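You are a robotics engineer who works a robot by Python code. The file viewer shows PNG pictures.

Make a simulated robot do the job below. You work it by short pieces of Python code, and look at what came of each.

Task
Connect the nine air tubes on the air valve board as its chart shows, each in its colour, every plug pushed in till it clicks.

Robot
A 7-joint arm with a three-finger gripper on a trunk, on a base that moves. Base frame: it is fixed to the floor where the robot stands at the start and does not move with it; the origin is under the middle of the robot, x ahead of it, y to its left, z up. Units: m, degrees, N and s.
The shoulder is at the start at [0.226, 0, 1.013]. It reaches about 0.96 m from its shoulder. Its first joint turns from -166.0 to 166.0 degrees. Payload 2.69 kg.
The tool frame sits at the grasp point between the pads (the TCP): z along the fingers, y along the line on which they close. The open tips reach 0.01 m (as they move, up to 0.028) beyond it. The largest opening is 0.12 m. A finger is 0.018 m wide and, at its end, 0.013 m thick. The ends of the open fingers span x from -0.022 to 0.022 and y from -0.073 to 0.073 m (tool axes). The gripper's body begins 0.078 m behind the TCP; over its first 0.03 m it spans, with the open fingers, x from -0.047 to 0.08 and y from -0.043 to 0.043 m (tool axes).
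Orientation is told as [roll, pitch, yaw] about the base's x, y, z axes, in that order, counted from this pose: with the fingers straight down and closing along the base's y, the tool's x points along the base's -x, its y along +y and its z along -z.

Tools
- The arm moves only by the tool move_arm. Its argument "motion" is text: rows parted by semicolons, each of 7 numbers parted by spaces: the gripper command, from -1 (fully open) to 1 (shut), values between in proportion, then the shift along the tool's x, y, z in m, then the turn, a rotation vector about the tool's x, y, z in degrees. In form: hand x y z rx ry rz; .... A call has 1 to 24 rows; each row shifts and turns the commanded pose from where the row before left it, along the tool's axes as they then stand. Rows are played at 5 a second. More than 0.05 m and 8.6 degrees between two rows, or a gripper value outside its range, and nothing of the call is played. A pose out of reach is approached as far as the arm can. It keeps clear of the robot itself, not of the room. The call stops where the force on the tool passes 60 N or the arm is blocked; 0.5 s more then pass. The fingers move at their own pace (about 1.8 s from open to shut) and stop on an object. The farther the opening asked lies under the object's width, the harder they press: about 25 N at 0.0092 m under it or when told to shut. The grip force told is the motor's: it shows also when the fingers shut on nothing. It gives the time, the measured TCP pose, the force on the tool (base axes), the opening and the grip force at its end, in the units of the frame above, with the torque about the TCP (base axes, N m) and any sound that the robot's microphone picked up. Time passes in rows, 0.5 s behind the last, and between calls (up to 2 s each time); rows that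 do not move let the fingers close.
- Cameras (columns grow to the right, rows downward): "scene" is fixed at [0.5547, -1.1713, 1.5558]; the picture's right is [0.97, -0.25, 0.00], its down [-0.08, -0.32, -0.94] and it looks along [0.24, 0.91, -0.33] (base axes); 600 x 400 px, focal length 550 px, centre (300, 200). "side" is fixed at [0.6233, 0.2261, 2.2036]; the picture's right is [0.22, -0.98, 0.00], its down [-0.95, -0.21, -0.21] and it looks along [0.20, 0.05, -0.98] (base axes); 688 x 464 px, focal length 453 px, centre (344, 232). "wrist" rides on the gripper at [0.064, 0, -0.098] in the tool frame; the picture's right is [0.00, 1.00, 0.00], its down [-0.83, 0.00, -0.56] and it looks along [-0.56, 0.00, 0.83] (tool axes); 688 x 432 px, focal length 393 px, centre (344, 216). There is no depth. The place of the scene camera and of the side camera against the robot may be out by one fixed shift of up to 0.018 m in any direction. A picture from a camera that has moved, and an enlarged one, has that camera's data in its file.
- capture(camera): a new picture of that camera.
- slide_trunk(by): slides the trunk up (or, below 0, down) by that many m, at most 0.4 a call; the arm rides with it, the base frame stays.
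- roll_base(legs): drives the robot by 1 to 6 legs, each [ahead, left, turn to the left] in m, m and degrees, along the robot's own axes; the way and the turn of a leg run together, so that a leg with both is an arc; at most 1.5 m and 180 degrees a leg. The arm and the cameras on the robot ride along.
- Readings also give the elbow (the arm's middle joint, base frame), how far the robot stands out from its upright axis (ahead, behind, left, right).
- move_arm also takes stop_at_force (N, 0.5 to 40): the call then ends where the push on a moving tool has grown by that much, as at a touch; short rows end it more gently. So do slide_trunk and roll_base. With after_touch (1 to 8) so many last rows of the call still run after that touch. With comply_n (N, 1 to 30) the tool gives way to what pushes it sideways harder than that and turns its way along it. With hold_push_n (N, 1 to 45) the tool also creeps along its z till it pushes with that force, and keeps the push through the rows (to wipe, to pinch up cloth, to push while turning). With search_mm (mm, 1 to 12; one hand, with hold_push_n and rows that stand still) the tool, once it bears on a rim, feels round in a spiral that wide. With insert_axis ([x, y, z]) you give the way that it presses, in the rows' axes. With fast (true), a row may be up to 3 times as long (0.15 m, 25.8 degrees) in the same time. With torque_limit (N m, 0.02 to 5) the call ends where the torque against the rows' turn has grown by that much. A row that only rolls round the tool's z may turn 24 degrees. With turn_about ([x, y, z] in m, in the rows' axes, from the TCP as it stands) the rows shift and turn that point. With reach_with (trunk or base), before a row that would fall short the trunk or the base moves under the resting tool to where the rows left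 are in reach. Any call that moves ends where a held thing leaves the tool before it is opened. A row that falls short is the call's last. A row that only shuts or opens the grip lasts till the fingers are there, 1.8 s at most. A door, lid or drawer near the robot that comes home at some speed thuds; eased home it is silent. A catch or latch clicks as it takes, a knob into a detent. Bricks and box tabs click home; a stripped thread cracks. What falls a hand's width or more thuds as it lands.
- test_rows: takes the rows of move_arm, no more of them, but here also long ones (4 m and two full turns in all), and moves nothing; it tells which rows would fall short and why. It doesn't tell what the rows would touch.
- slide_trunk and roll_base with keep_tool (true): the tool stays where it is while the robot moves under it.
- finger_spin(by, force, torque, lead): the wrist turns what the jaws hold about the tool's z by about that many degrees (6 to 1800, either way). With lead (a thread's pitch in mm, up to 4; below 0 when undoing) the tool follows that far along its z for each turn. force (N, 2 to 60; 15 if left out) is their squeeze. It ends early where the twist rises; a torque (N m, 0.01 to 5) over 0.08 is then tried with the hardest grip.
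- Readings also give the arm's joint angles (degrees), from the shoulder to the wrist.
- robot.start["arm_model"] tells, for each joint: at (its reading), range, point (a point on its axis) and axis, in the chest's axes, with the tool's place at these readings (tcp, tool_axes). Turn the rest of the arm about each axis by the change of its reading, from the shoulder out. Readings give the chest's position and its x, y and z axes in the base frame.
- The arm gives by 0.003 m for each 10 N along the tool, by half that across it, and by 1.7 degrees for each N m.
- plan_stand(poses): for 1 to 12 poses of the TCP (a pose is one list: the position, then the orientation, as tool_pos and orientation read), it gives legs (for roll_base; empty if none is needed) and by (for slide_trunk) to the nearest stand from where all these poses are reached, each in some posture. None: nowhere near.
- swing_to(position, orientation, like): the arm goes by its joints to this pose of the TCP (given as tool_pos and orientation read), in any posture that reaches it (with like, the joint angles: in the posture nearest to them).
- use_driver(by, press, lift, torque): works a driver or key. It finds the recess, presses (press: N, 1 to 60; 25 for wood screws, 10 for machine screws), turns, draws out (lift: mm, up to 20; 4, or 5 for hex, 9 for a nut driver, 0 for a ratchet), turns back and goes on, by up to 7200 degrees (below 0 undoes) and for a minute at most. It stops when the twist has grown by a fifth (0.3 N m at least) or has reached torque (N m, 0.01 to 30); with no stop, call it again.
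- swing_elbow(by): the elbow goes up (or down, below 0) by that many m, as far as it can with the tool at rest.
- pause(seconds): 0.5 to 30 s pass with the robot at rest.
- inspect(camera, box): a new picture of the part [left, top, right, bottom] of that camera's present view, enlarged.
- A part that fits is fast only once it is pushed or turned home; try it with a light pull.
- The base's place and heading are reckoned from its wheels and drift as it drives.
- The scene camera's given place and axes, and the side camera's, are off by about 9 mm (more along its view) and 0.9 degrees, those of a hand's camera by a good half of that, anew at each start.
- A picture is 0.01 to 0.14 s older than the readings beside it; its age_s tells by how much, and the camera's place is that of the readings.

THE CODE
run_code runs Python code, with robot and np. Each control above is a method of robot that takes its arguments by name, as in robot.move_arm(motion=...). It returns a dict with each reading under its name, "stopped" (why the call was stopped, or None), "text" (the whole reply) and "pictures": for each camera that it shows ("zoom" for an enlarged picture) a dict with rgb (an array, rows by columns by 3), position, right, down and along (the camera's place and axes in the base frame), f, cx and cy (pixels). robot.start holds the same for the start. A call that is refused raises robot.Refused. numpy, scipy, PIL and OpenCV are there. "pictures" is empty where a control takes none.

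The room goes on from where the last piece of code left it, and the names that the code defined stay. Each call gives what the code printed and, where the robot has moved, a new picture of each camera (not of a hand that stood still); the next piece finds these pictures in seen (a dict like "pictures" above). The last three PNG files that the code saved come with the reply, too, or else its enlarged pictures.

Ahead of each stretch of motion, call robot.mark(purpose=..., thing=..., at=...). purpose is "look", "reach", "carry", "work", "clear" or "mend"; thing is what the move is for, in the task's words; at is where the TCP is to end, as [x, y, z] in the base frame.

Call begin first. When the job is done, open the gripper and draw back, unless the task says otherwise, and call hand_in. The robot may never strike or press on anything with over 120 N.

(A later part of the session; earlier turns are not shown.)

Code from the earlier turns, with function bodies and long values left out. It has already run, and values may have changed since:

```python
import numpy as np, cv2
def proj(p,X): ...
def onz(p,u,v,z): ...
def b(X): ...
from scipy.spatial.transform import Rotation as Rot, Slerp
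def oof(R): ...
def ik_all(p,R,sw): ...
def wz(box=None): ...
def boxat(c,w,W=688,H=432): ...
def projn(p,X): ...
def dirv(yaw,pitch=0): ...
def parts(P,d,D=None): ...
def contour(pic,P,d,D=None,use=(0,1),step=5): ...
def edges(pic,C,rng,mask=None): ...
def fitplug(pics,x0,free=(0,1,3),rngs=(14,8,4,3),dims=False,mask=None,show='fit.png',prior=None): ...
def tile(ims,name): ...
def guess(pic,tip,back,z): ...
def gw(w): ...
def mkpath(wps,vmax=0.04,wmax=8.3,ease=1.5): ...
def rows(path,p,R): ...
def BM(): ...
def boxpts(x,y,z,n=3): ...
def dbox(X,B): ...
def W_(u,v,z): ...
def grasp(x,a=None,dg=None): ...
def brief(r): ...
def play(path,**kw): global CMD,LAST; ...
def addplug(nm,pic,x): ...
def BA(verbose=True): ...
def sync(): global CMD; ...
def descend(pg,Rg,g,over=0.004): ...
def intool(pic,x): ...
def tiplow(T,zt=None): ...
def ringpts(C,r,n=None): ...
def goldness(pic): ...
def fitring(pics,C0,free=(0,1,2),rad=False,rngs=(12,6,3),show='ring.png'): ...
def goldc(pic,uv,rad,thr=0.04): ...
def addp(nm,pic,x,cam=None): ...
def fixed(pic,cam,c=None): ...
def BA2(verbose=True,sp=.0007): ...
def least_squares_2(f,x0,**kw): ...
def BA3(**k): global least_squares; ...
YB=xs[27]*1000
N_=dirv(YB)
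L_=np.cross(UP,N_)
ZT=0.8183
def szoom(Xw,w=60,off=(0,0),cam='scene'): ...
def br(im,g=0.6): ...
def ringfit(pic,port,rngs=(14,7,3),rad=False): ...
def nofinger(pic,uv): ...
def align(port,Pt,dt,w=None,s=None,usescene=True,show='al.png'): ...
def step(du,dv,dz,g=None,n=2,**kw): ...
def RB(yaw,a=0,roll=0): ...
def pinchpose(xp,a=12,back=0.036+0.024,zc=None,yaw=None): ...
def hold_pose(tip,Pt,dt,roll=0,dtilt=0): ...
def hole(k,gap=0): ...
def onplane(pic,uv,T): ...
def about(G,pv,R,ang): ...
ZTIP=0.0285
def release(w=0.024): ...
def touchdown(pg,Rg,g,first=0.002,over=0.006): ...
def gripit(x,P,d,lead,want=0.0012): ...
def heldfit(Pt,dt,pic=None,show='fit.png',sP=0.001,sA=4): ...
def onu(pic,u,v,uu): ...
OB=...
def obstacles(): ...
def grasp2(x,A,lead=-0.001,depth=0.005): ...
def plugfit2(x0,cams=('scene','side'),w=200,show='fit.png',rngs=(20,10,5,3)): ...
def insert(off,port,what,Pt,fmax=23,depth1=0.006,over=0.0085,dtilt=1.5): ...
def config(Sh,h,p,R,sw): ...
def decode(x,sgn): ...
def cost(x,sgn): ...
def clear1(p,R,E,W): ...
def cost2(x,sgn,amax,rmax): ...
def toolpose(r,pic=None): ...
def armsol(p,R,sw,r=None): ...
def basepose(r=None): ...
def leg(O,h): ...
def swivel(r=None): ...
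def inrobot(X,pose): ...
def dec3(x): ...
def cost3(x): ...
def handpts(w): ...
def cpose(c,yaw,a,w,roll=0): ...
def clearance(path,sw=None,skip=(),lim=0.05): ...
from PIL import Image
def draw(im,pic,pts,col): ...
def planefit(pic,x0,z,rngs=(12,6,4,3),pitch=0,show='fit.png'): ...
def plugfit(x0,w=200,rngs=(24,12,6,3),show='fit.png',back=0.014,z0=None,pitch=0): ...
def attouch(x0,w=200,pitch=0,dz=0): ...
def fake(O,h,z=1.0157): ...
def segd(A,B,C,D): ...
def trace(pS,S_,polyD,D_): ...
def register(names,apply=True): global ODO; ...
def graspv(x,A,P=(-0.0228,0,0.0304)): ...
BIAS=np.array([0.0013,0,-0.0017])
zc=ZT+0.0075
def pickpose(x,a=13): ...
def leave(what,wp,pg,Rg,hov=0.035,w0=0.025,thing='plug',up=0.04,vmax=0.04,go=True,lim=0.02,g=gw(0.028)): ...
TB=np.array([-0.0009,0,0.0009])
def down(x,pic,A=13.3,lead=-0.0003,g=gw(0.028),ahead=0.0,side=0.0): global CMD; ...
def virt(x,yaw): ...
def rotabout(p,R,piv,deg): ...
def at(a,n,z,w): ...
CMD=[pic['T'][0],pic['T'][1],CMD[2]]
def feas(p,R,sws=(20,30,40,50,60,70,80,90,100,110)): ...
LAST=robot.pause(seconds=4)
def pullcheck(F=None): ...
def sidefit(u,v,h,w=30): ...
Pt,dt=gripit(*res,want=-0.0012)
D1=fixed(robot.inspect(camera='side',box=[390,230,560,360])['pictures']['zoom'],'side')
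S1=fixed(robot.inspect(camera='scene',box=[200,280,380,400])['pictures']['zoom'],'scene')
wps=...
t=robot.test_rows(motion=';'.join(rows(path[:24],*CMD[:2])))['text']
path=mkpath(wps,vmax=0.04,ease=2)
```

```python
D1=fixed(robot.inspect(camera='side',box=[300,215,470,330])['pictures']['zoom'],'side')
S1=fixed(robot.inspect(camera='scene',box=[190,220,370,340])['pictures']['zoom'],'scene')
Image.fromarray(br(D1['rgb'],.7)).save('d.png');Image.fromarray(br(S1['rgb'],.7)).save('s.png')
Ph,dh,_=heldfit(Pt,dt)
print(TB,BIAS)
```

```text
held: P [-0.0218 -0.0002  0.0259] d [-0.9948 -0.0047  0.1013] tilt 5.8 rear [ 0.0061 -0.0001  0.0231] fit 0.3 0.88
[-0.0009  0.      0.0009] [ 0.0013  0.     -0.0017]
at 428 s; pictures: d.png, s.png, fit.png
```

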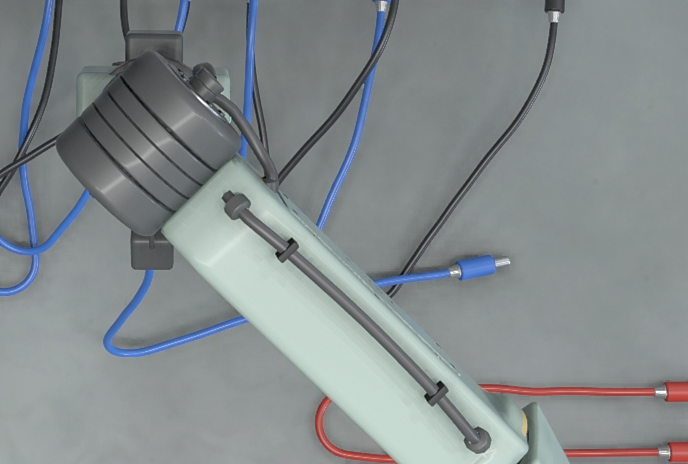

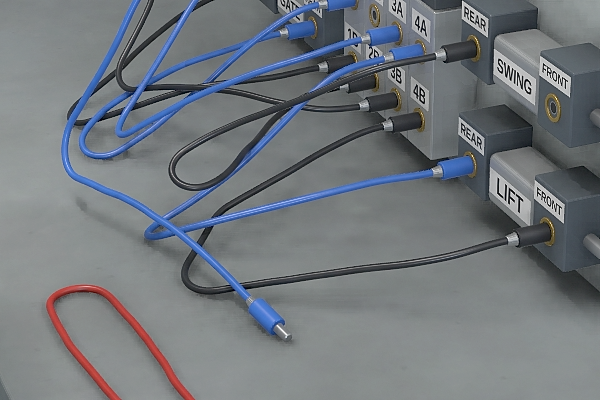

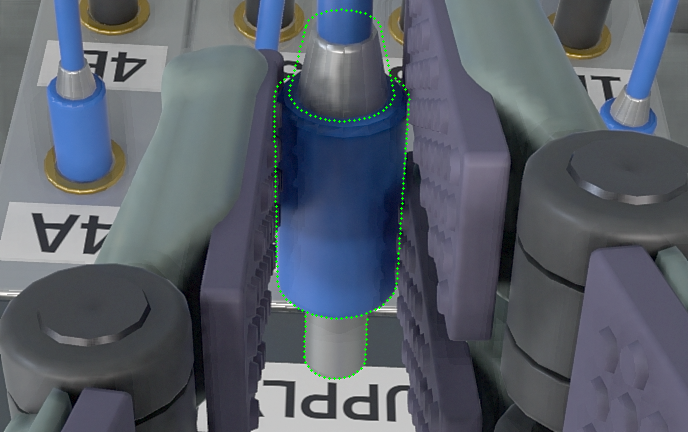

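```python
Pt2=Pt+0.5*TB;dt2=np.array([-np.cos(np.radians(5.5)),0,np.sin(np.radians(5.5))])
ph,Rh=hold_pose(hole('2A',0.007),Pt2,dt2);print(b(ph))
path=mkpath([tuple(CMD),(W_(.92,.168,1.035),RB(1,10),1),(ph-0.02*N_+[0,0,0.012],Rh,1),(ph,Rh,1)],vmax=0.025,ease=2.5)
clearance(path,lim=0.02)
r=play(path)
off,x,Pn,dn=align('2A',Pt2,dt2)
```

```text
[0.9795 0.175  0.9674]
clear {'box': (0.012, 'valve', 9)}
q min [ 42. 107. -79.  87. 103. -99.  44.] max [ 62. 115. -60. 105. 111. -97.  48.]
t 432.6 pos [0.9398, 0.3292, 0.9672] ori [-0.2, -5.5, 9.2] F [-1.0, -0.8, -1.1] w 0.0139 gf 25.6 stop None
    joint angles: [42.0, 109.1, -81.9, 86.9, 104.9, -94.9, 43.4]
    joints allow a turn about the tool's z of: [130.0, -210.0]
    stops so far: 1
    meas-cmd mm [ 2.9 -1.1 -0.2] deg [-0.2  -0.03  0.13]
 ring off mm [0.95 0.94] 68 0.5
 ring off mm [ 0.74 -0.42] 88 0.48
tip - hole mm (in,left,up) [-5.55 -1.77 -0.99] yaw 0.2 pitch -0.1 fit 0.49 0.9 | held [-0.021  -0.0002  0.025 ] [-0.9953 -0.0011  0.0972]
at 433 s; pictures: scene, wrist, side, al.png
```

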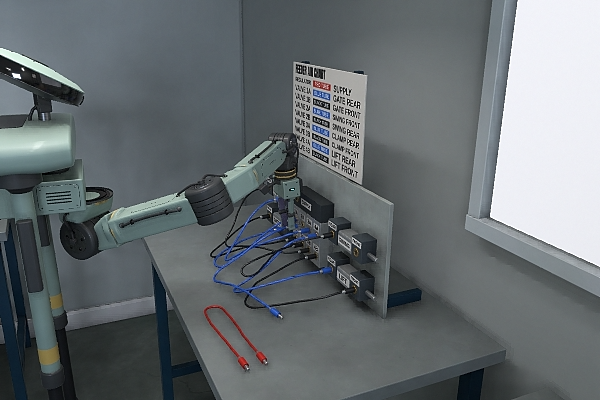

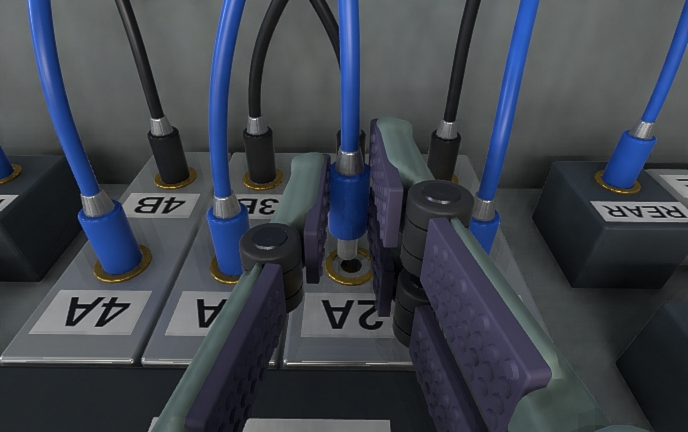

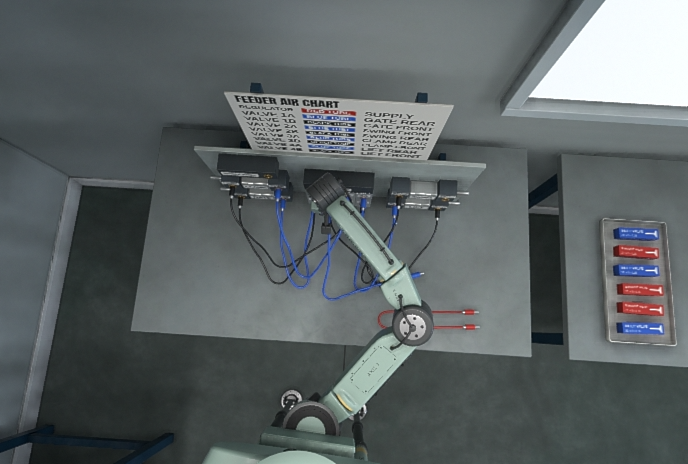

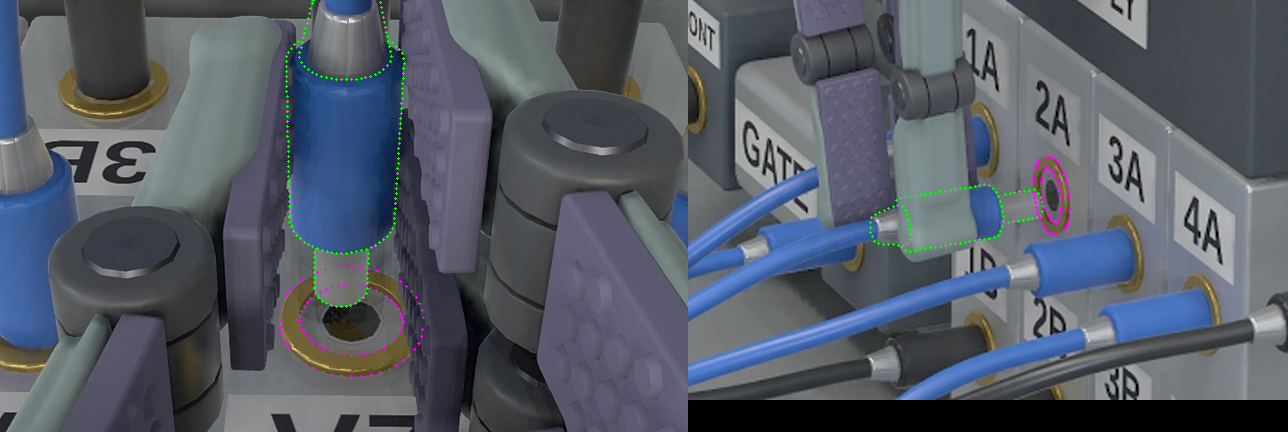

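```python
pf,Rf=hold_pose(hole('2A',-0.014),Pn,dn)
clearance([(pf,Rf,0.77)],lim=0.03)
print(OB['valve'])
r,ok=insert(off,'2A','blue tube into VALVE 2A',Pn)
print(ok)
if ok: pullcheck()
```

```text
clear {'fing': (0.0, 'valve', 0), 'link': (0.004, 'valve', 0), 'body': (0.005, 'valve', 0), 'box': (0.009, 'valve', 0)}
q min [ 39. 109. -83.  82. 104. -95.  41.] max [ 39. 109. -83.  82. 104. -95.  41.]
([1.0244, 0.054, 0.85], [1.07, 0.247, 1.044])
t 434.7 pos [0.9474, 0.3318, 0.9686] ori [-0.2, -5.7, 9.2] F [0.6, -0.9, 1.9] w 0.0139 gf 25.1 stop stopped in row 7: the force on the tool changed by as much as was asked; the commanded pose now lies on the row's line, as far along as the tool got
    joint angles: [40.7, 108.9, -82.0, 85.1, 104.3, -95.1, 42.8]
    joints allow a turn about the tool's z of: [130.0, -210.0]
    stops so far: 1
    stopped in row 7: the force on the tool changed by as much as was asked; the commanded pose now lies on the row's line, as far along as the tool got
STOPPED at the mouth, depth 0.0030308821153241594
False
at 435 s; pictures: scene, wrist, side
```

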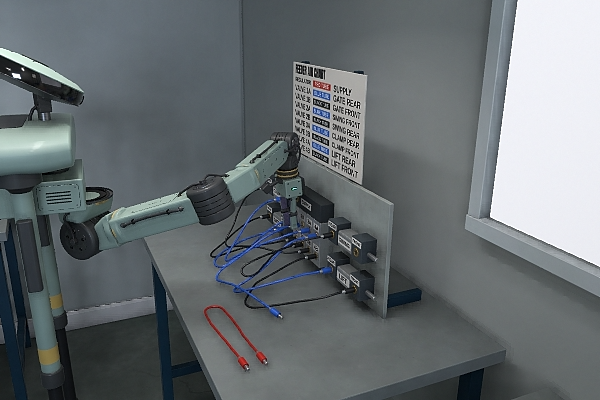

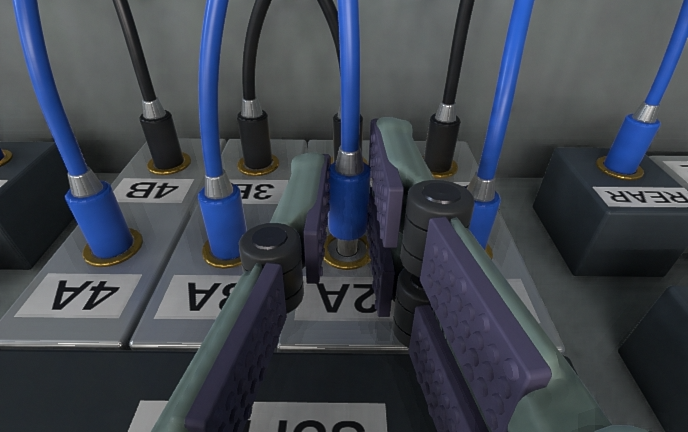

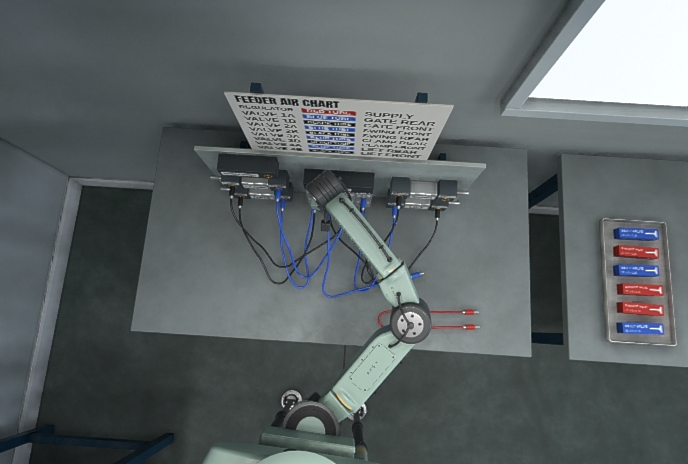

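```python
off2,x,Pn2,dn2=align('2A',Pn,dn)
```

```text
ring off mm [-0.43  0.22] 59 0.48
 ring off mm [ 0.84 -0.43] 83 0.42
tip - hole mm (in,left,up) [ 1.8   0.08 -1.3 ] yaw 0.3 pitch -5.3 fit 0.48 0.84 | held [-0.0209 -0.0002  0.0256] [-0.9817  0.      0.1907]
at 435 s; pictures: al.png
```

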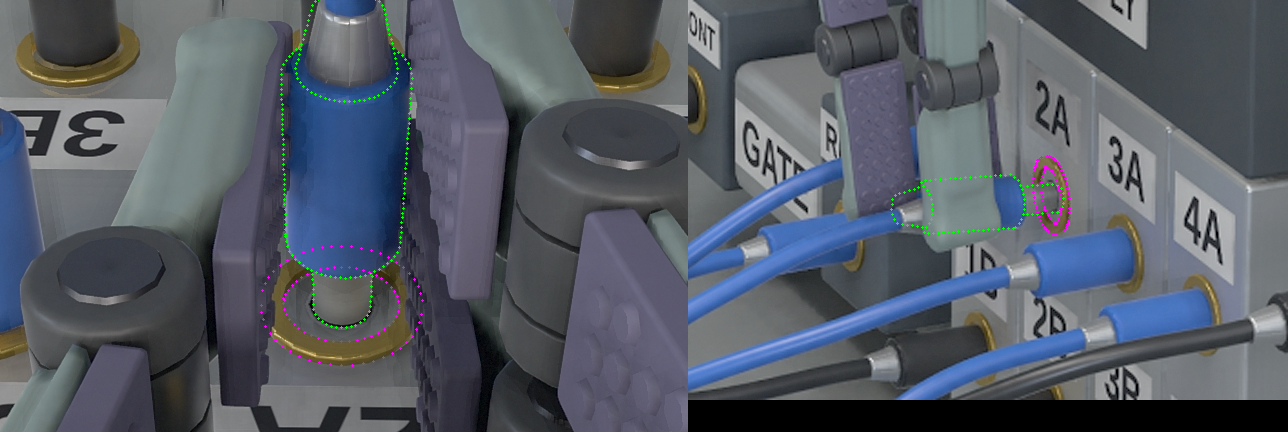

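```python
H=hole('2A');s=szoom(H-0.015*N_,45);w=wz(boxat((348,235),120))
Image.fromarray(br(s['rgb'],.65)).save('s.png');Image.fromarray(br(w['rgb'],.65)).save('w.png')
Ph,dh,_=heldfit(Pt,dt)
print(LAST['contact_force'],LAST['ft_torque'])
```

```text
held: P [-0.0211 -0.0002  0.0258] d [-0.9808 -0.0007  0.1948] tilt 11.2 rear [ 0.0064 -0.0002  0.0204] fit 0.39 0.86
[0.6, -0.9, 1.9] [0.01, -0.11, -0.01]
at 435 s; pictures: s.png, w.png, fit.png
```

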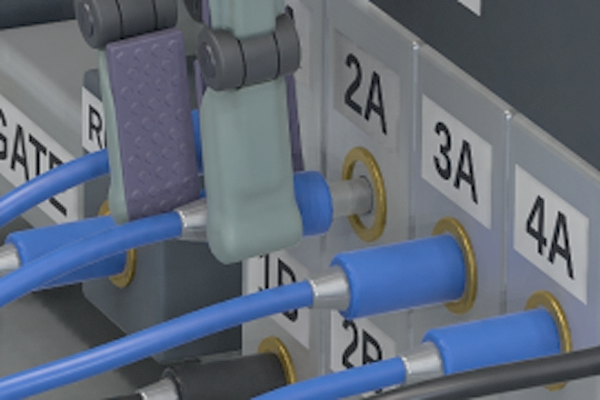

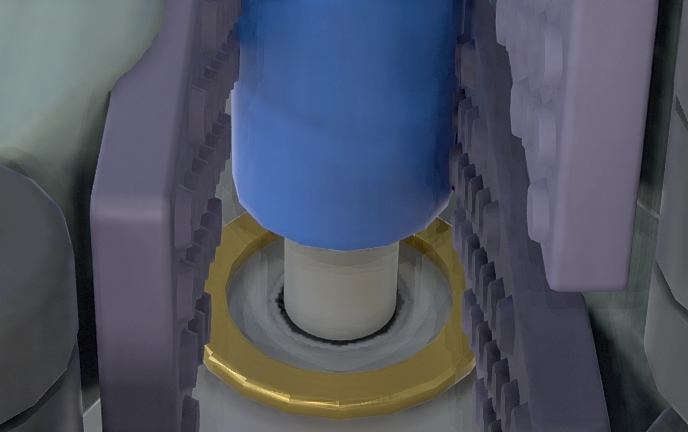

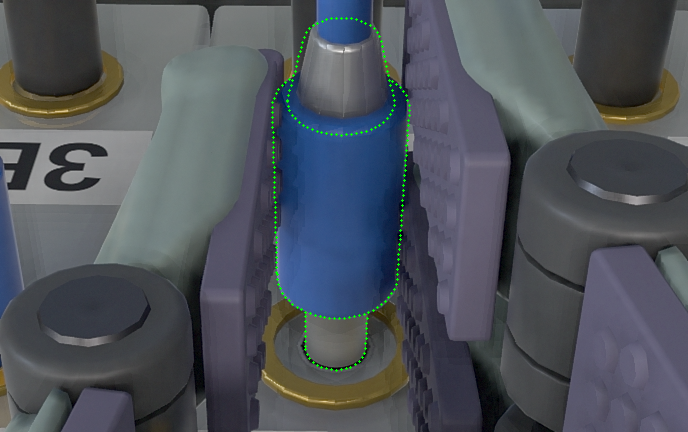

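```python
print(ZTIP)
sync();p0,Rr=CMD[:2];tip=p0+Rr@(Pn2+0.014*dn2)
def tilted(tip_new,deg):
    R2=Rot.from_rotvec(-np.radians(deg)*Rr[:,1]).as_matrix()@Rr
    return (tip_new-R2@(Pn2+0.014*dn2),R2,1)
t1=tip+[0,0,0.0006]
path=[tilted(tip+[0,0,0.0004]-0.0003*N_,1.8),tilted(t1-0.0003*N_,3.5)]+[tilted(t1+s*N_,3.5) for s in (0.0005,0.0015,0.003,0.0045)]
print(oof(path[-1][1]))
r=play(path,stop_at_force=7)
T=toolpose(r);print('tip went',b(T[0]+T[1]@(Pn2+0.014*dn2)-tip)*1000)
H=hole('2A');s=szoom(H-0.015*N_,45);Image.fromarray(br(s['rgb'],.65)).save('s.png')
Ph,dh,_=heldfit(Pn2,dn2)
```

```text
0.0285
[-0.2351 -9.1952  9.3734]
t 436.2 pos [0.9468, 0.3341, 0.9665] ori [-0.2, -8.8, 9.0] F [-4.2, -3.6, 0.6] w 0.0139 gf 25.0 stop None
    joint angles: [42.3, 108.6, -81.4, 88.2, 102.2, -92.7, 44.5]
    joints allow a turn about the tool's z of: [130.0, -210.0]
    stops so far: 1
    meas-cmd mm [-2.4  2.   0.4] deg [-0.03  0.4  -0.37]
tip went [2.2849 2.1596 0.7415]
held: P [-0.0199 -0.0003  0.0247] d [-0.968   0.0037  0.2509] tilt 14.5 rear [ 0.0072 -0.0004  0.0177] fit 0.49 0.84
at 436 s; pictures: scene, wrist, side, s.png, fit.png
```

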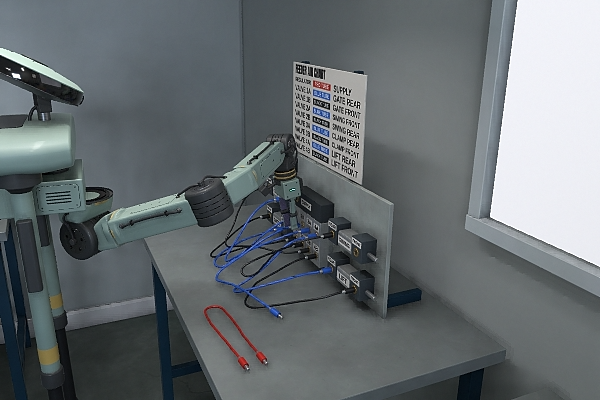

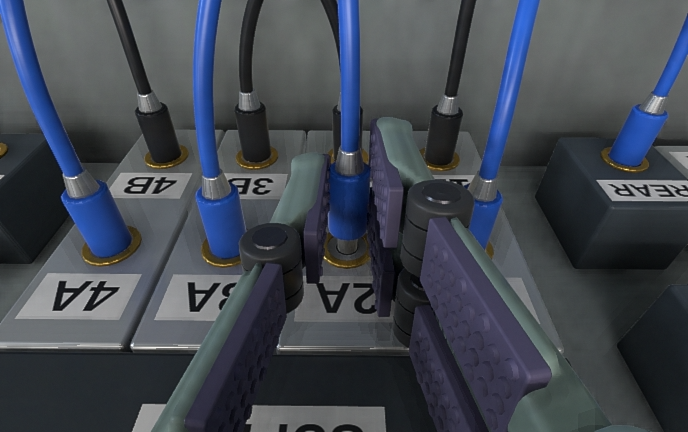

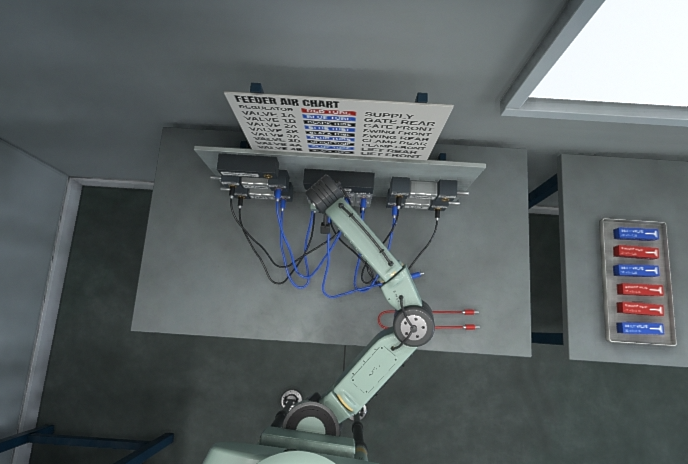

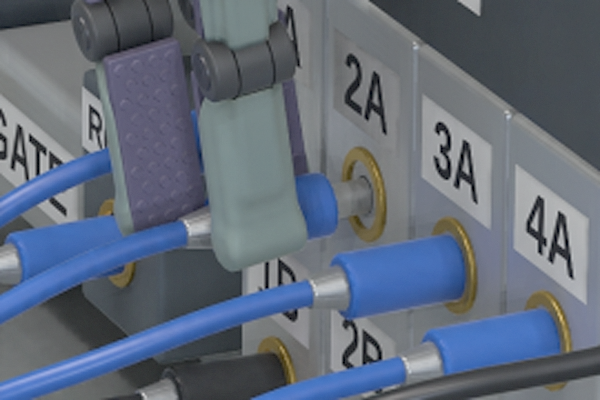

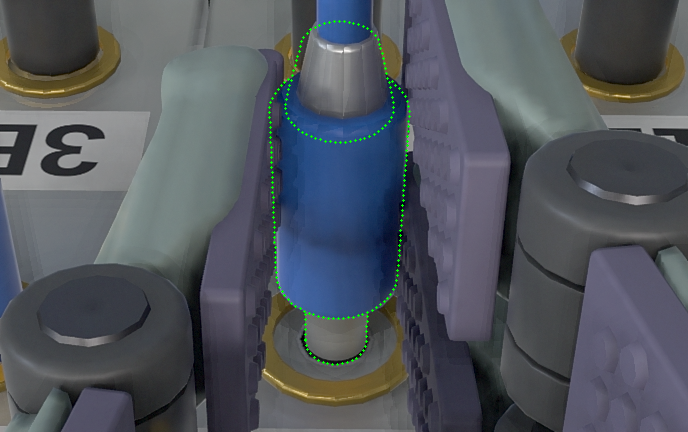

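```python
_contour0=contour
def align2(port,Pt,dt,show='al.png'):
    "like align, but with the stem's end left out (it may be hidden in the bore) and the cone used"
    global contour
    def c2(pic,P,d,D=None,use=(0,1),step=5):
        C=_contour0(pic,P,d,D,use=(0,1,2),step=step)
        a=projn(pic,np.array([P,P+0.014*d,P-0.028*d,P-0.036*d]));e=(a[1]-a[0])/np.linalg.norm(a[1]-a[0]);al=C[:,4:6]@e
        keep=~((C[:,0]==1)&(al>0.3))&~((C[:,0]==2)&(al<-0.5))
        return C[keep]
    contour=c2
    try: o=align(port,Pt,dt,show=show)
    finally: contour=_contour0
    return o
off2,x,Pn2,dn2=align2('2A',Pn,dn)
```

```text
ring off mm [1.46 0.69] 52 0.46
 ring off mm [ 0.82 -0.44] 82 0.5
tip - hole mm (in,left,up) [3.86 0.17 0.31] yaw 0.1 pitch 3.3 fit 0.5 0.8 | held [-0.0209 -0.0002  0.0247] [-0.9954  0.0011  0.0953]
at 436 s; pictures: al.png
```

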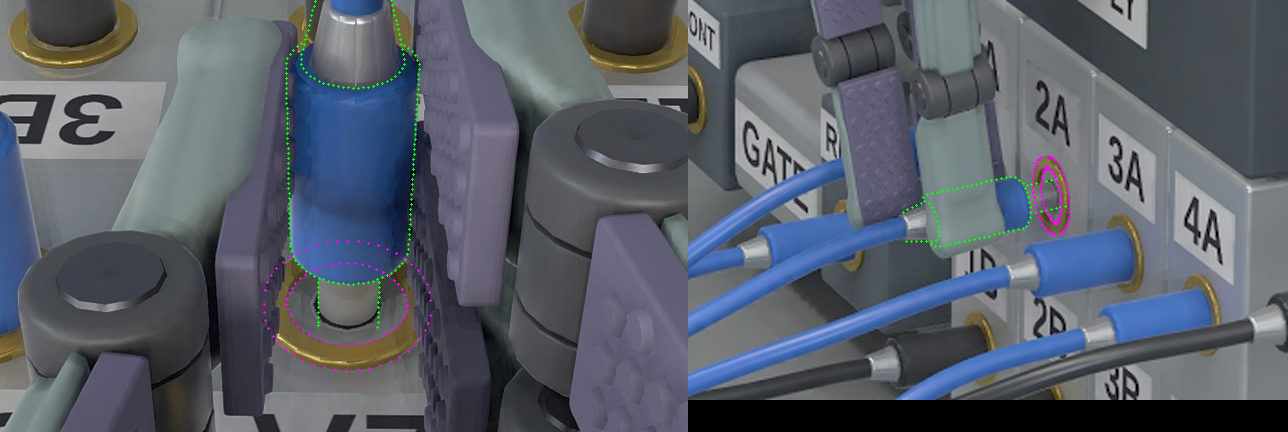

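```python
sync();p0,Rr=CMD[:2];Q=Pn2+0.012*dn2;tip=p0+Rr@Q
def tl(s,deg,dv):
    R2=Rot.from_rotvec(-np.radians(deg)*Rr[:,1]).as_matrix()@Rr
    return (tip+s*N_+dv*L_-R2@Q,R2,1)
ss=np.linspace(0,0.0101+0.0085-0.0015,9)[1:]
path=[tl(0,-1.2,-0.0005)]+[tl(s,-2.2,-0.001) for s in ss]
r=play(path,stop_at_force=20)
print('went',b(np.array(r['tool_pos'])-p0),r['ft_torque'])
ok='snap' in r['text'] or 'click' in r['text']
if ok: pullcheck()
```

```text
t 438.8 pos [0.9574, 0.3335, 0.9679] ori [-0.1, -5.8, 9.3] F [-3.1, -0.5, 1.3] w 0.0139 gf 24.8 stop stopped in row 9: the force on the tool changed by as much as was asked; the commanded pose now lies on the row's line, as far along as the tool got
    joint angles: [39.2, 108.0, -81.9, 82.3, 103.1, -95.8, 41.4]
    joints allow a turn about the tool's z of: [130.0, -210.0]
    heard: snap
    stops so far: 1
    stopped in row 9: the force on the tool changed by as much as was asked; the commanded pose now lies on the row's line, as far along as the tool got
went [0.0081 0.0019 0.0022] [-0.02, 0.06, 0.02]
t 439.8 pos [0.9572, 0.3348, 0.9673] ori [0.0, -7.4, 9.3] F [8.5, 1.8, -0.5] w 0.0139 gf 25.0 stop None
    mean force: [8.78, 1.39, -0.14]
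    joint angles: [40.4, 107.9, -81.3, 84.4, 102.2, -94.5, 42.4]
    joints allow a turn about the tool's z of: [130.0, -210.0]
    stops so far: 1
    meas-cmd mm [ 4.1  2.  -0.6] deg [ 0.36 -1.56  0.01]
at 440 s; pictures: scene, wrist, side
```

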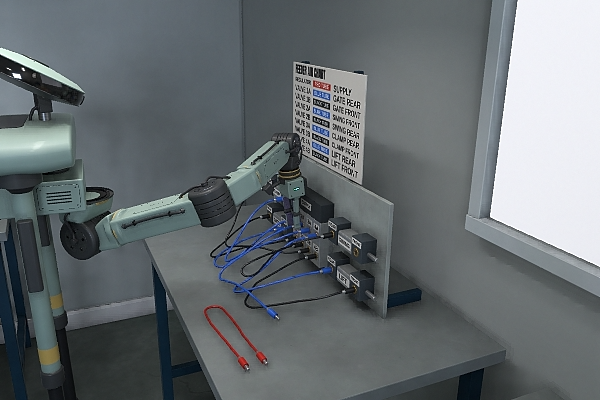

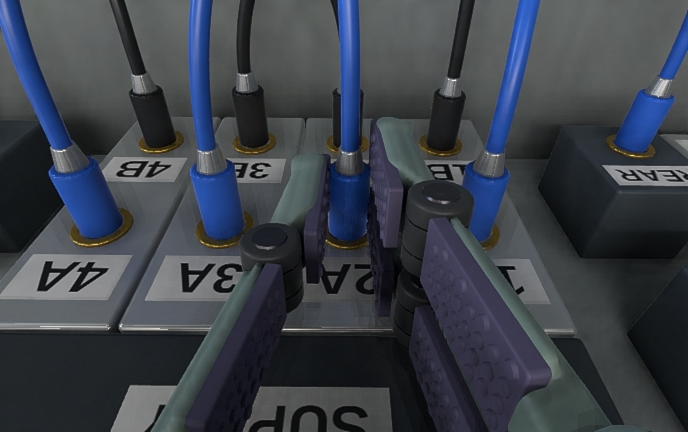

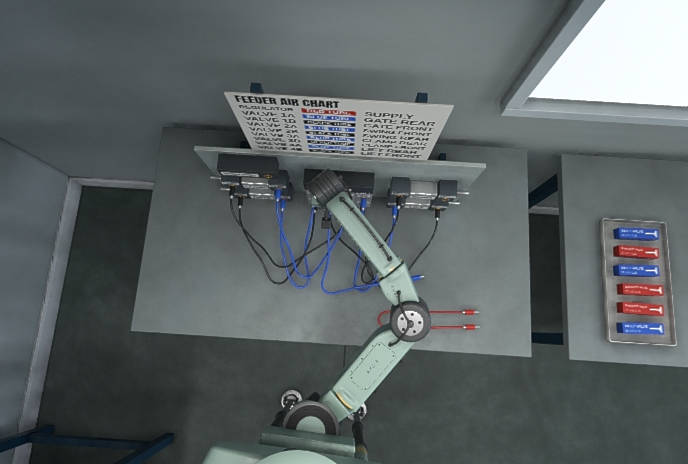

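```python
D1=fixed(robot.inspect(camera='side',box=[385,250,455,300])['pictures']['zoom'],'side')
S1=fixed(robot.inspect(camera='scene',box=[230,280,310,333])['pictures']['zoom'],'scene')
Image.fromarray(br(D1['rgb'],.7)).save('d.png');Image.fromarray(br(S1['rgb'],.7)).save('s.png')
```

```text
at 440 s; pictures: d.png, s.png
```

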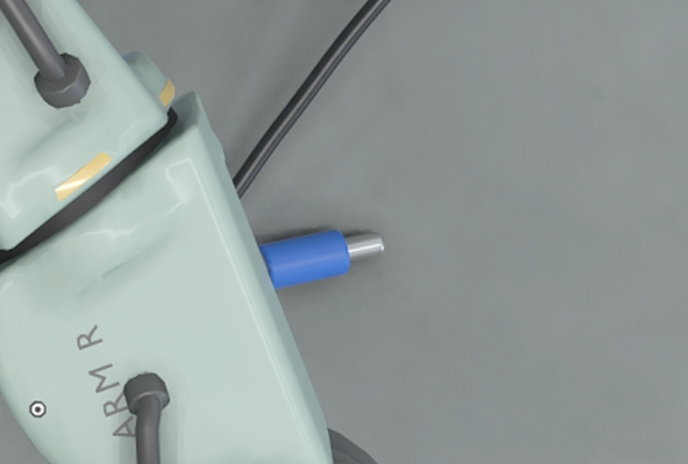

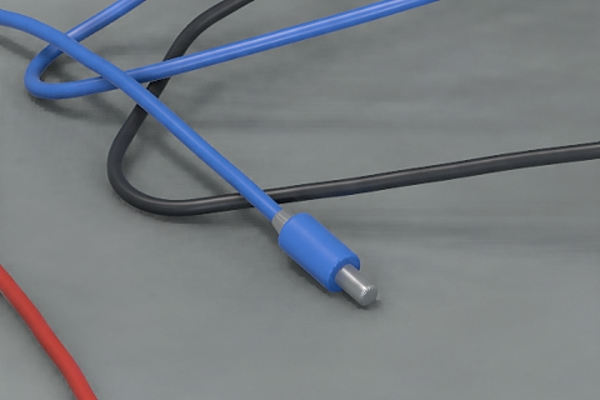

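```python
x0=guess(D1,(384,243),(270,265),zc)
x,e,g=fitplug([D1,S1],[*x0[:4],-8],free=(0,1,2,3,4),rngs=(20,12,6,3),mask=nofinger,show='fit.png')
print(b(x[:3]),x[3]-YB,x[4],e,g)
xf=x[:5].copy()
# the black tube near it
for pS in [(200,206),(260,198),(330,187),(420,175),(520,162)]:
    print(trace(pS,S1,[(180,280),(240,185),(285,120),(330,60),(385,0),(430,-60)],D1))
```

```text
[ 0.8198 -0.1056  0.8239] -73.46620215110715 -10.127102606512132 0.3341812717717878 0.9391304347826087
(array([ 0.798, -0.053,  0.83 ]), 0.0099)
(array([ 0.809, -0.056,  0.83 ]), 0.0003)
(array([ 0.83 , -0.068,  0.836]), 0.0003)
(array([ 0.857, -0.084,  0.843]), 0.0002)
(array([ 0.886, -0.104,  0.852]), 0.0001)
at 440 s; pictures: fit.png
```

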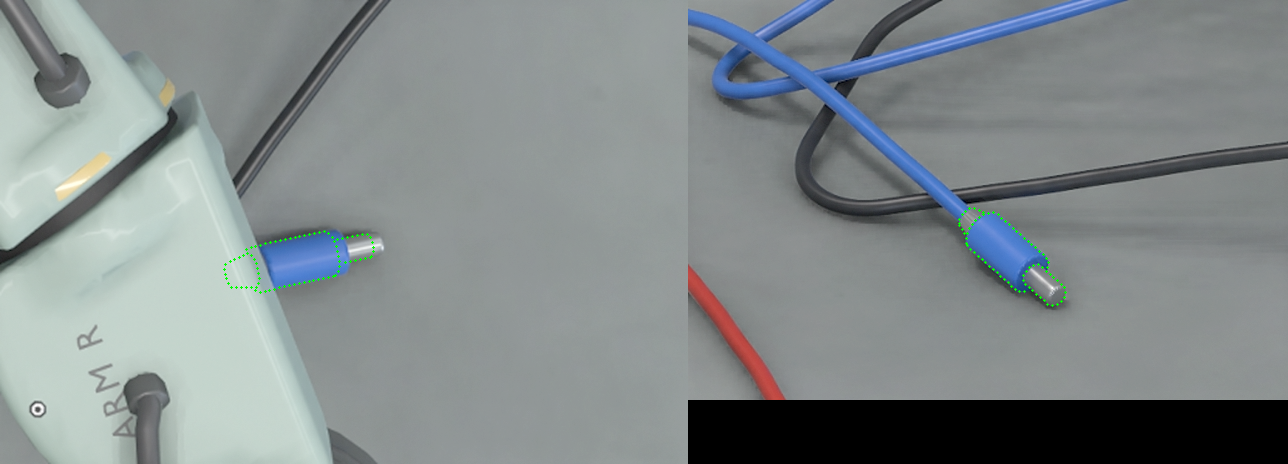

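```python
x=np.array([*W_(0.8208,-0.1088,0.8257),-73.5+YB,-11.])
x,e,g=fitplug([D1],x,free=(0,1,3),rngs=(6,3),mask=nofinger,show=None);x=x[:5];print(b(x[:3]),x[3]-YB,e,g)
pg,Rg,P,d,_=grasp2(x,7.5,lead=-0.001)
g26=gw(0.027)
wp=[(W_(.93,.15,1.05),RB(-8,8),g26),(W_(.86,.0,1.02),RB(-50,2),g26),(W_(.822,-.09,.94),RB(-71,-3),g26)]
path=leave('blue tube in VALVE 2A',wp,pg+0.012*dirv(x[3]),Rg,w0=0.024,thing='free plug of the blue tube',g=g26,hov=0.04)
x,pic=plugfit(x,z0=ZT+0.0085,pitch=-11)
```

```text
[ 0.8205 -0.1086  0.8257] -73.37623706604306 0.37088473317797527 0.9152542372881356
grasp: hand tilt -3.5 P [-0.0216  0.      0.0235] overlap 2.1 tip over table mm 2.4 touch False
t 441.1 pos [0.9559, 0.3358, 0.9678] ori [-0.1, -7.3, 9.4] F [0.0, -0.1, -0.3] w 0.0241 gf 0.0 stop None
    mean force: [0.42, -0.17, -0.64]
    joint angles: [40.3, 107.8, -81.3, 84.4, 102.2, -94.6, 42.4]
    joints allow a turn about the tool's z of: [130.0, -210.0]
    stops so far: 1
    meas-cmd mm [-0.9  1.   1.2] deg [-0.14  0.06 -0.06]
clear {'fing': (0.001, 'valve', 0), 'link': (0.008, 'valve', 0), 'body': (0.016, 'valve', 0), 'box': (0.019, 'valve', 0)}
q min [  40.  100.  -87.   84.  103. -103.   42.] max [ 84. 114. -70. 104. 113. -91.  90.]
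t 444.5 pos [0.8158, 0.0316, 0.8919] ori [-0.7, 3.5, -64.8] F [0.5, 0.5, -0.8] w 0.0273 gf 0.2 stop None
    joint angles: [84.6, 103.8, -84.1, 102.8, 108.3, -93.3, 89.5]
    joints allow a turn about the tool's z of: [80.0, -260.0]
    stops so far: 1
    meas-cmd mm [-5.1 -1.   1.4] deg [-0.3   0.63 -0.43]
plug [ 0.8224 -0.109   0.8268] yaw -73.1 moved mm [ 1.9 -0.1  1.1] fit 0.02 0.99 edge 2.65
at 444 s; pictures: scene, wrist, side, fit.png
```

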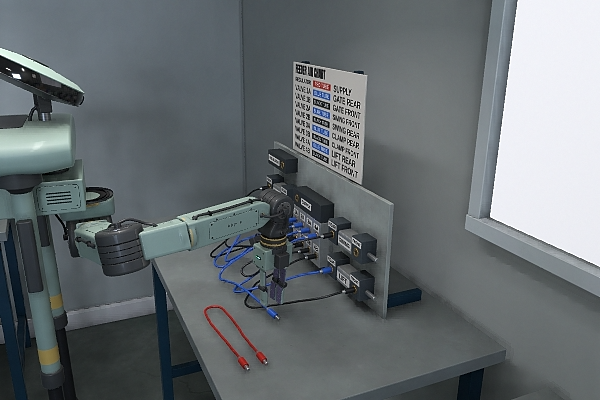

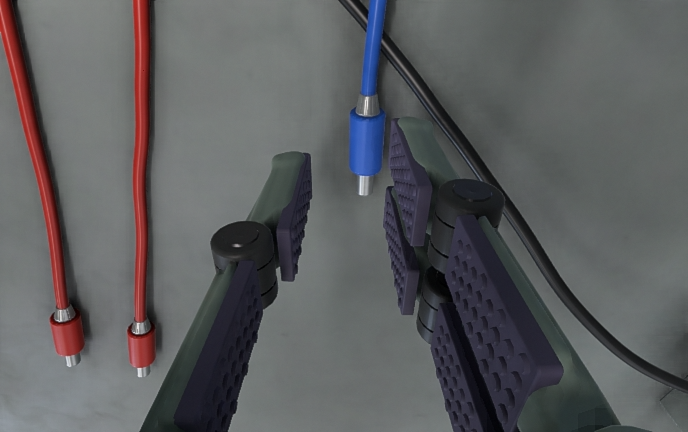

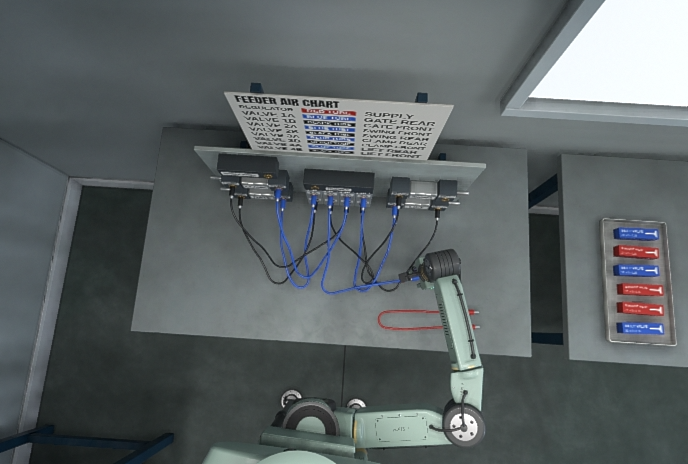

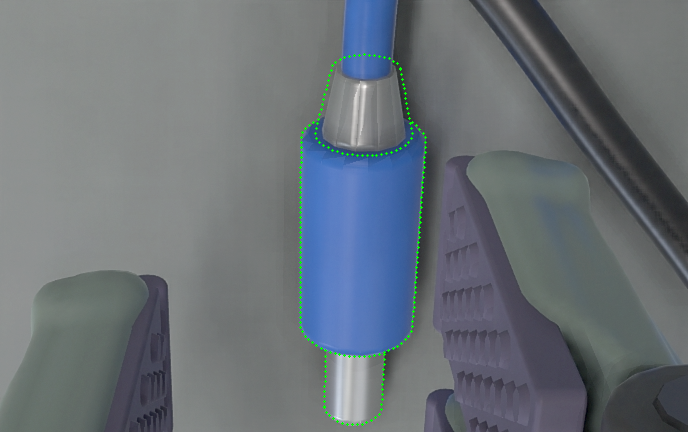

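```python
pg,Rg,P,d,_=grasp2(x,7.0,lead=-0.001,depth=0.0055)
CMD=[pic['T'][0],pic['T'][1],CMD[2]];o=0.012*dirv(x[3])
r=play(mkpath([tuple(CMD),(pg+o+[0,0,0.022],Rg,g26),(pg+o+[0,0,0.003],Rg,g26),(pg+0.4*o+[0,0,0.0003],Rg,g26),(pg,Rg,g26)],vmax=0.010,ease=2))
T=sync();x,pic=plugfit(x,z0=0.8268,pitch=-11,rngs=(14,8,4,3));P,d=intool(pic,x)
lead=(P-np.array([-0.022,0,ZTIP]))@d;print(P,d,lead*1000,'rear overlap',((P-0.028*d)[0]-0.004)*1000)
```

```text
grasp: hand tilt -4.0 P [-0.0217  0.      0.023 ] overlap 2.1 tip over table mm 3.0 touch False
t 446.4 pos [0.8186, 0.0428, 0.8527] ori [0.3, 4.0, -64.2] F [0.9, -0.7, 0.8] w 0.0273 gf 0.6 stop None
    joint angles: [84.4, 100.9, -87.2, 105.4, 105.1, -89.4, 90.9]
    joints allow a turn about the tool's z of: [80.0, -260.0]
    stops so far: 1
    meas-cmd mm [ 1.  -0.4  1.4] deg [ 0.13 -0.27 -0.16]
plug [ 0.8225 -0.108   0.8268] yaw -73.2 moved mm [-0.  1.  0.] fit 0.5 0.8 edge 2.57
[-0.0206 -0.      0.0245] [-0.9925 -0.0022  0.1222] -1.889943826365765 rear overlap 3.200209672637629
at 446 s; pictures: scene, wrist, side, fit.png
```

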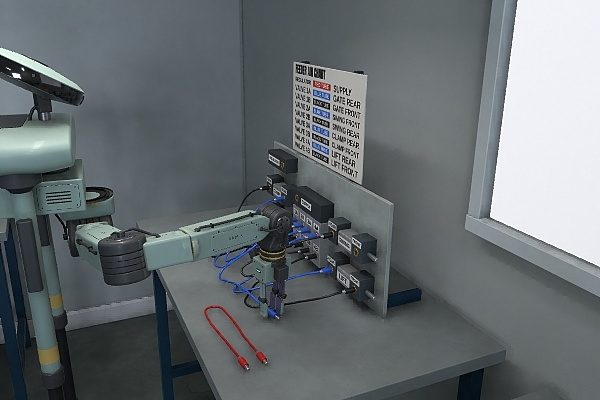

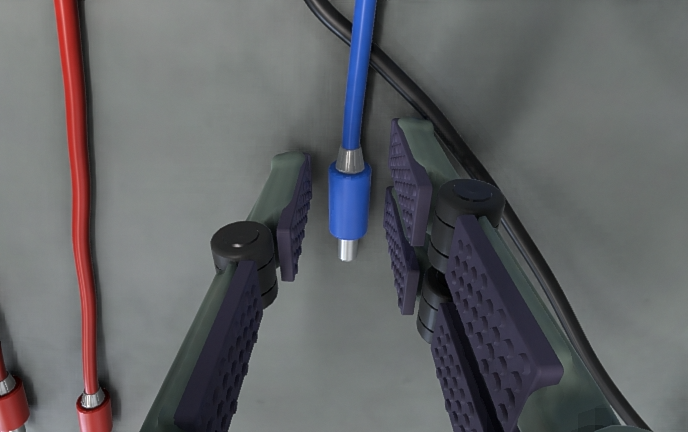

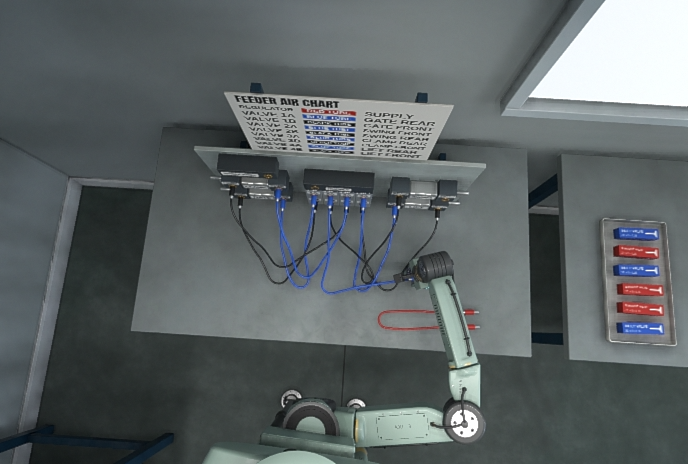

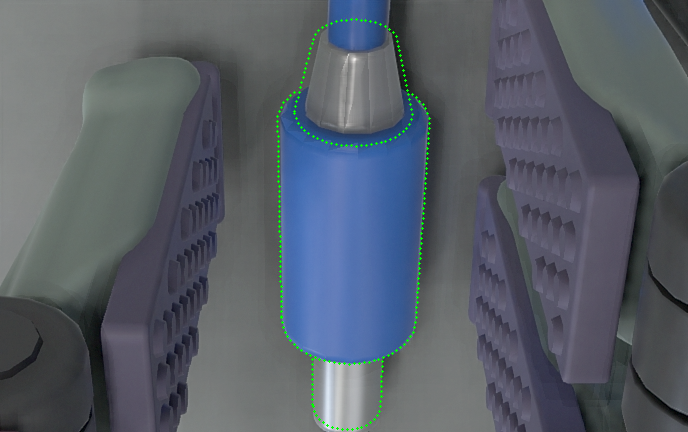

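```python
def c2(pic,P,d,D=None,use=(0,1),step=5):
    C=_contour0(pic,P,d,D,use=(0,1,2),step=step)
    a=projn(pic,np.array([P,P+0.014*d]));e=(a[1]-a[0])/np.linalg.norm(a[1]-a[0]);al=C[:,4:6]@e
    return C[~((C[:,0]==2)&(al<-0.5))]
w=wz(boxat((350,205),200))
contour=c2
try:
    xc,e,g_=fitplug([w],x,free=(0,1,2,3,4),rngs=(14,8,5,3),mask=nofinger,show='fit2.png');print('vis',intool(w,xc),xc[4],b(xc[:3]),round(e,2),round(g_,2))
    xd,e,g_=fitplug([w],x,free=(0,1,2,3,4),rngs=(14,8,5,3),mask=nofinger,show='fit.png',prior=lambda z:[(z[2]-0.8268)/0.00003]);print('plane',intool(w,xd),xd[4],b(xd[:3]),round(e,2),round(g_,2))
finally: contour=_contour0
s=szoom(x[:3],45);Image.fromarray(br(s['rgb'],.65)).save('s.png')
```

```text
vis (array([-0.0214,  0.    ,  0.025 ]), array([-0.9993, -0.006 ,  0.0372])) -6.1182153058283335 [ 0.8228 -0.1087  0.8262] 0.44 0.85
plane (array([-0.0214,  0.    ,  0.025 ]), array([-0.9993, -0.0059,  0.0375])) -6.133192583194113 [ 0.8228 -0.1087  0.8262] 0.41 0.85
at 446 s; pictures: fit2.png, fit.png, s.png
```

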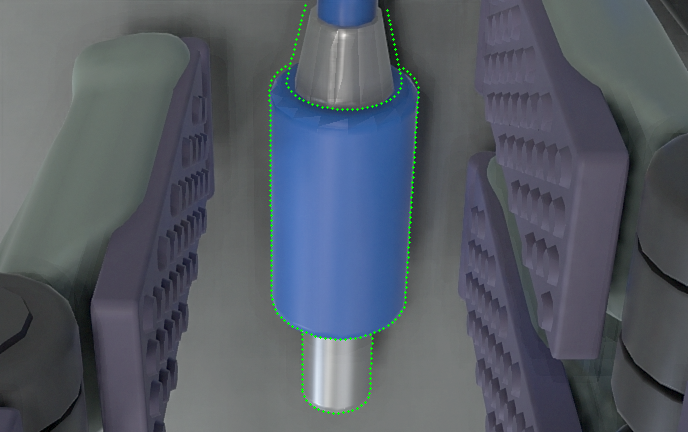

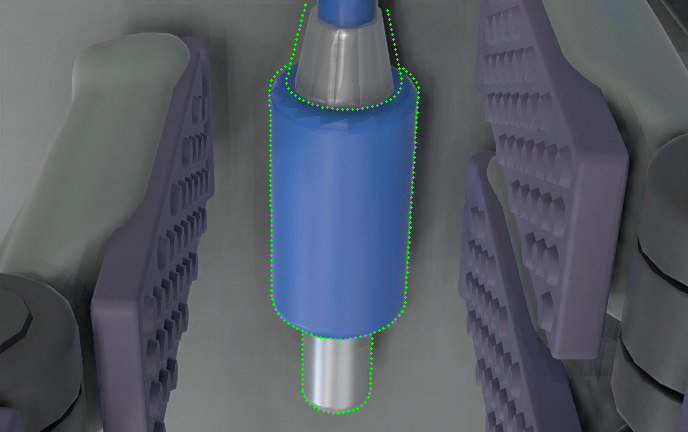

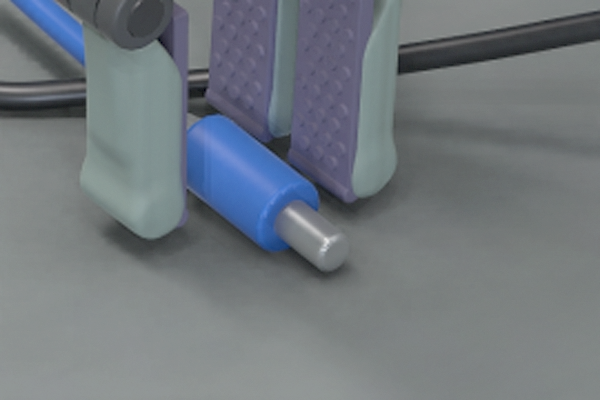

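```python
x=x.copy();x[4]=-6.1;x[3]=xd[3]
pg,Rg,P,d,_=grasp2(x,6.0,lead=-0.001,depth=0.005)
r=play(mkpath([tuple(CMD),(pg,Rg,g26)],vmax=0.003,wmax=2,ease=1)+[(pg,Rg,g26)])
T=sync();w=wz(boxat((350,205),200))
contour=c2
try: xc,e,g_=fitplug([w],x,free=(0,1,2,3,4),rngs=(14,8,5,3),mask=nofinger,show='fit2.png')
finally: contour=_contour0
Pv,dv=intool(w,xc);print('vis',Pv,dv,xc[4],b(xc[:3]),round(e,2),round(g_,2))
xp=xc[:5].copy();xp[:3]=onz(w,*proj(w,xc[:3]),0.8268);P,d=intool(w,xp);lead=(P-np.array([-0.022,0,ZTIP]))@d;print(P,d,lead*1000,'rear overlap',((P-0.028*d)[0]-0.004)*1000)
if -0.0022<lead<0.0005 and 0.05<d[2]<0.16 and P[2]<0.0258:
    Pt,dt=gripit(xp,P,d,lead,want=-0.0012);print(Pt,dt)
```

```text
grasp: hand tilt -0.1 P [-0.0215  0.      0.0235] overlap 2.3 tip over table mm 3.5 touch False
t 447.3 pos [0.8171, 0.046, 0.8515] ori [-0.2, 0.3, -64.5] F [0.2, -0.2, 0.7] w 0.0273 gf 0.0 stop None
    joint angles: [84.1, 102.0, -87.7, 107.9, 102.4, -88.7, 93.6]
    joints allow a turn about the tool's z of: [80.0, -260.0]
    stops so far: 1
    meas-cmd mm [0.  0.5 1.2] deg [ 0.09  0.27 -0.09]
vis [-0.022  -0.0004  0.024 ] [-0.995  -0.0027  0.0995] -6.040385751732307 [ 0.8226 -0.108   0.8267] 0.4 0.87
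[-0.0219 -0.0004  0.024 ] [-0.995  -0.0027  0.0995] -0.5324625619666936 rear overlap 1.9448136296442189
t 448.2 pos [0.817, 0.0461, 0.8515] ori [-0.2, 0.5, -64.5] F [-0.1, -0.7, 0.3] w 0.0143 gf 25.4 stop None
    joint angles: [84.1, 101.9, -87.7, 107.9, 102.5, -88.7, 93.5]
    joints allow a turn about the tool's z of: [80.0, -260.0]
    stops so far: 1
    meas-cmd mm [-0.8  0.7  0.6] deg [ 0.15  0.08 -0.18]
[-0.0212  0.      0.024 ] [-0.995   0.      0.0995]
at 448 s; pictures: scene, wrist, side, fit2.png
```

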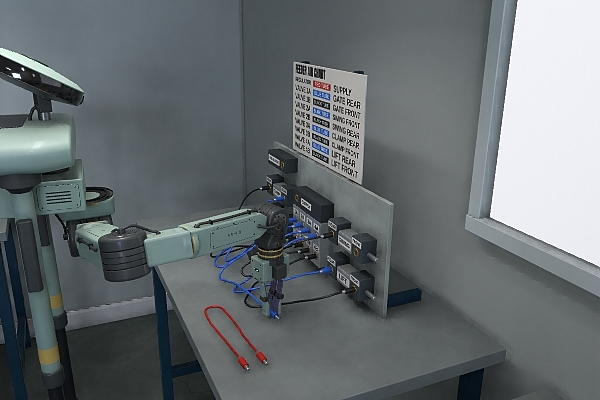

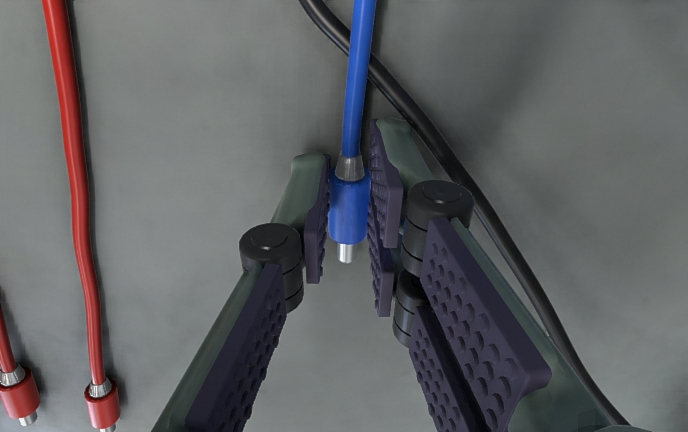

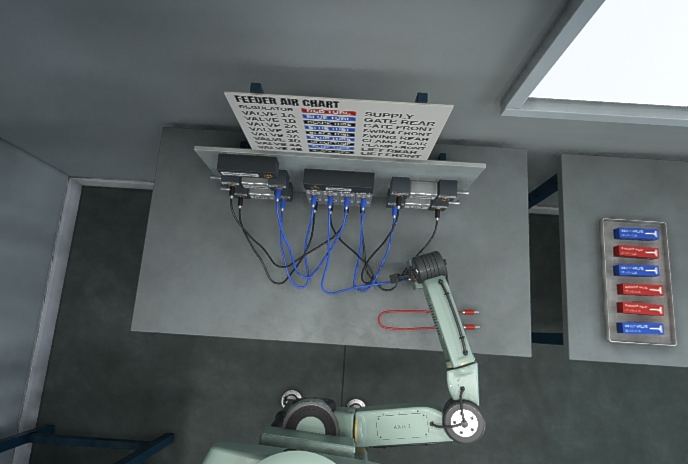

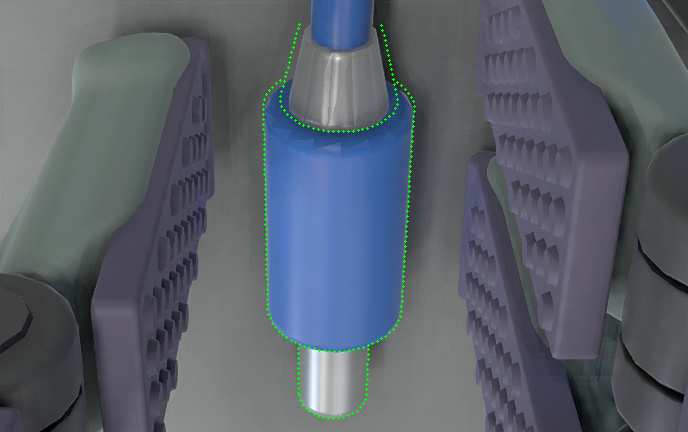

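```python
Ph,dh,_=heldfit(Pt,dt)
print((Ph-np.array([-0.022,0,ZTIP]))@dh)
```

```text
held: P [-0.0223 -0.0002  0.0244] d [-0.9884 -0.0073  0.1514] tilt 8.7 rear [ 0.0054 -0.      0.0202] fit 0.39 0.89
-0.00033320962414865783
at 448 s; pictures: fit.png
```

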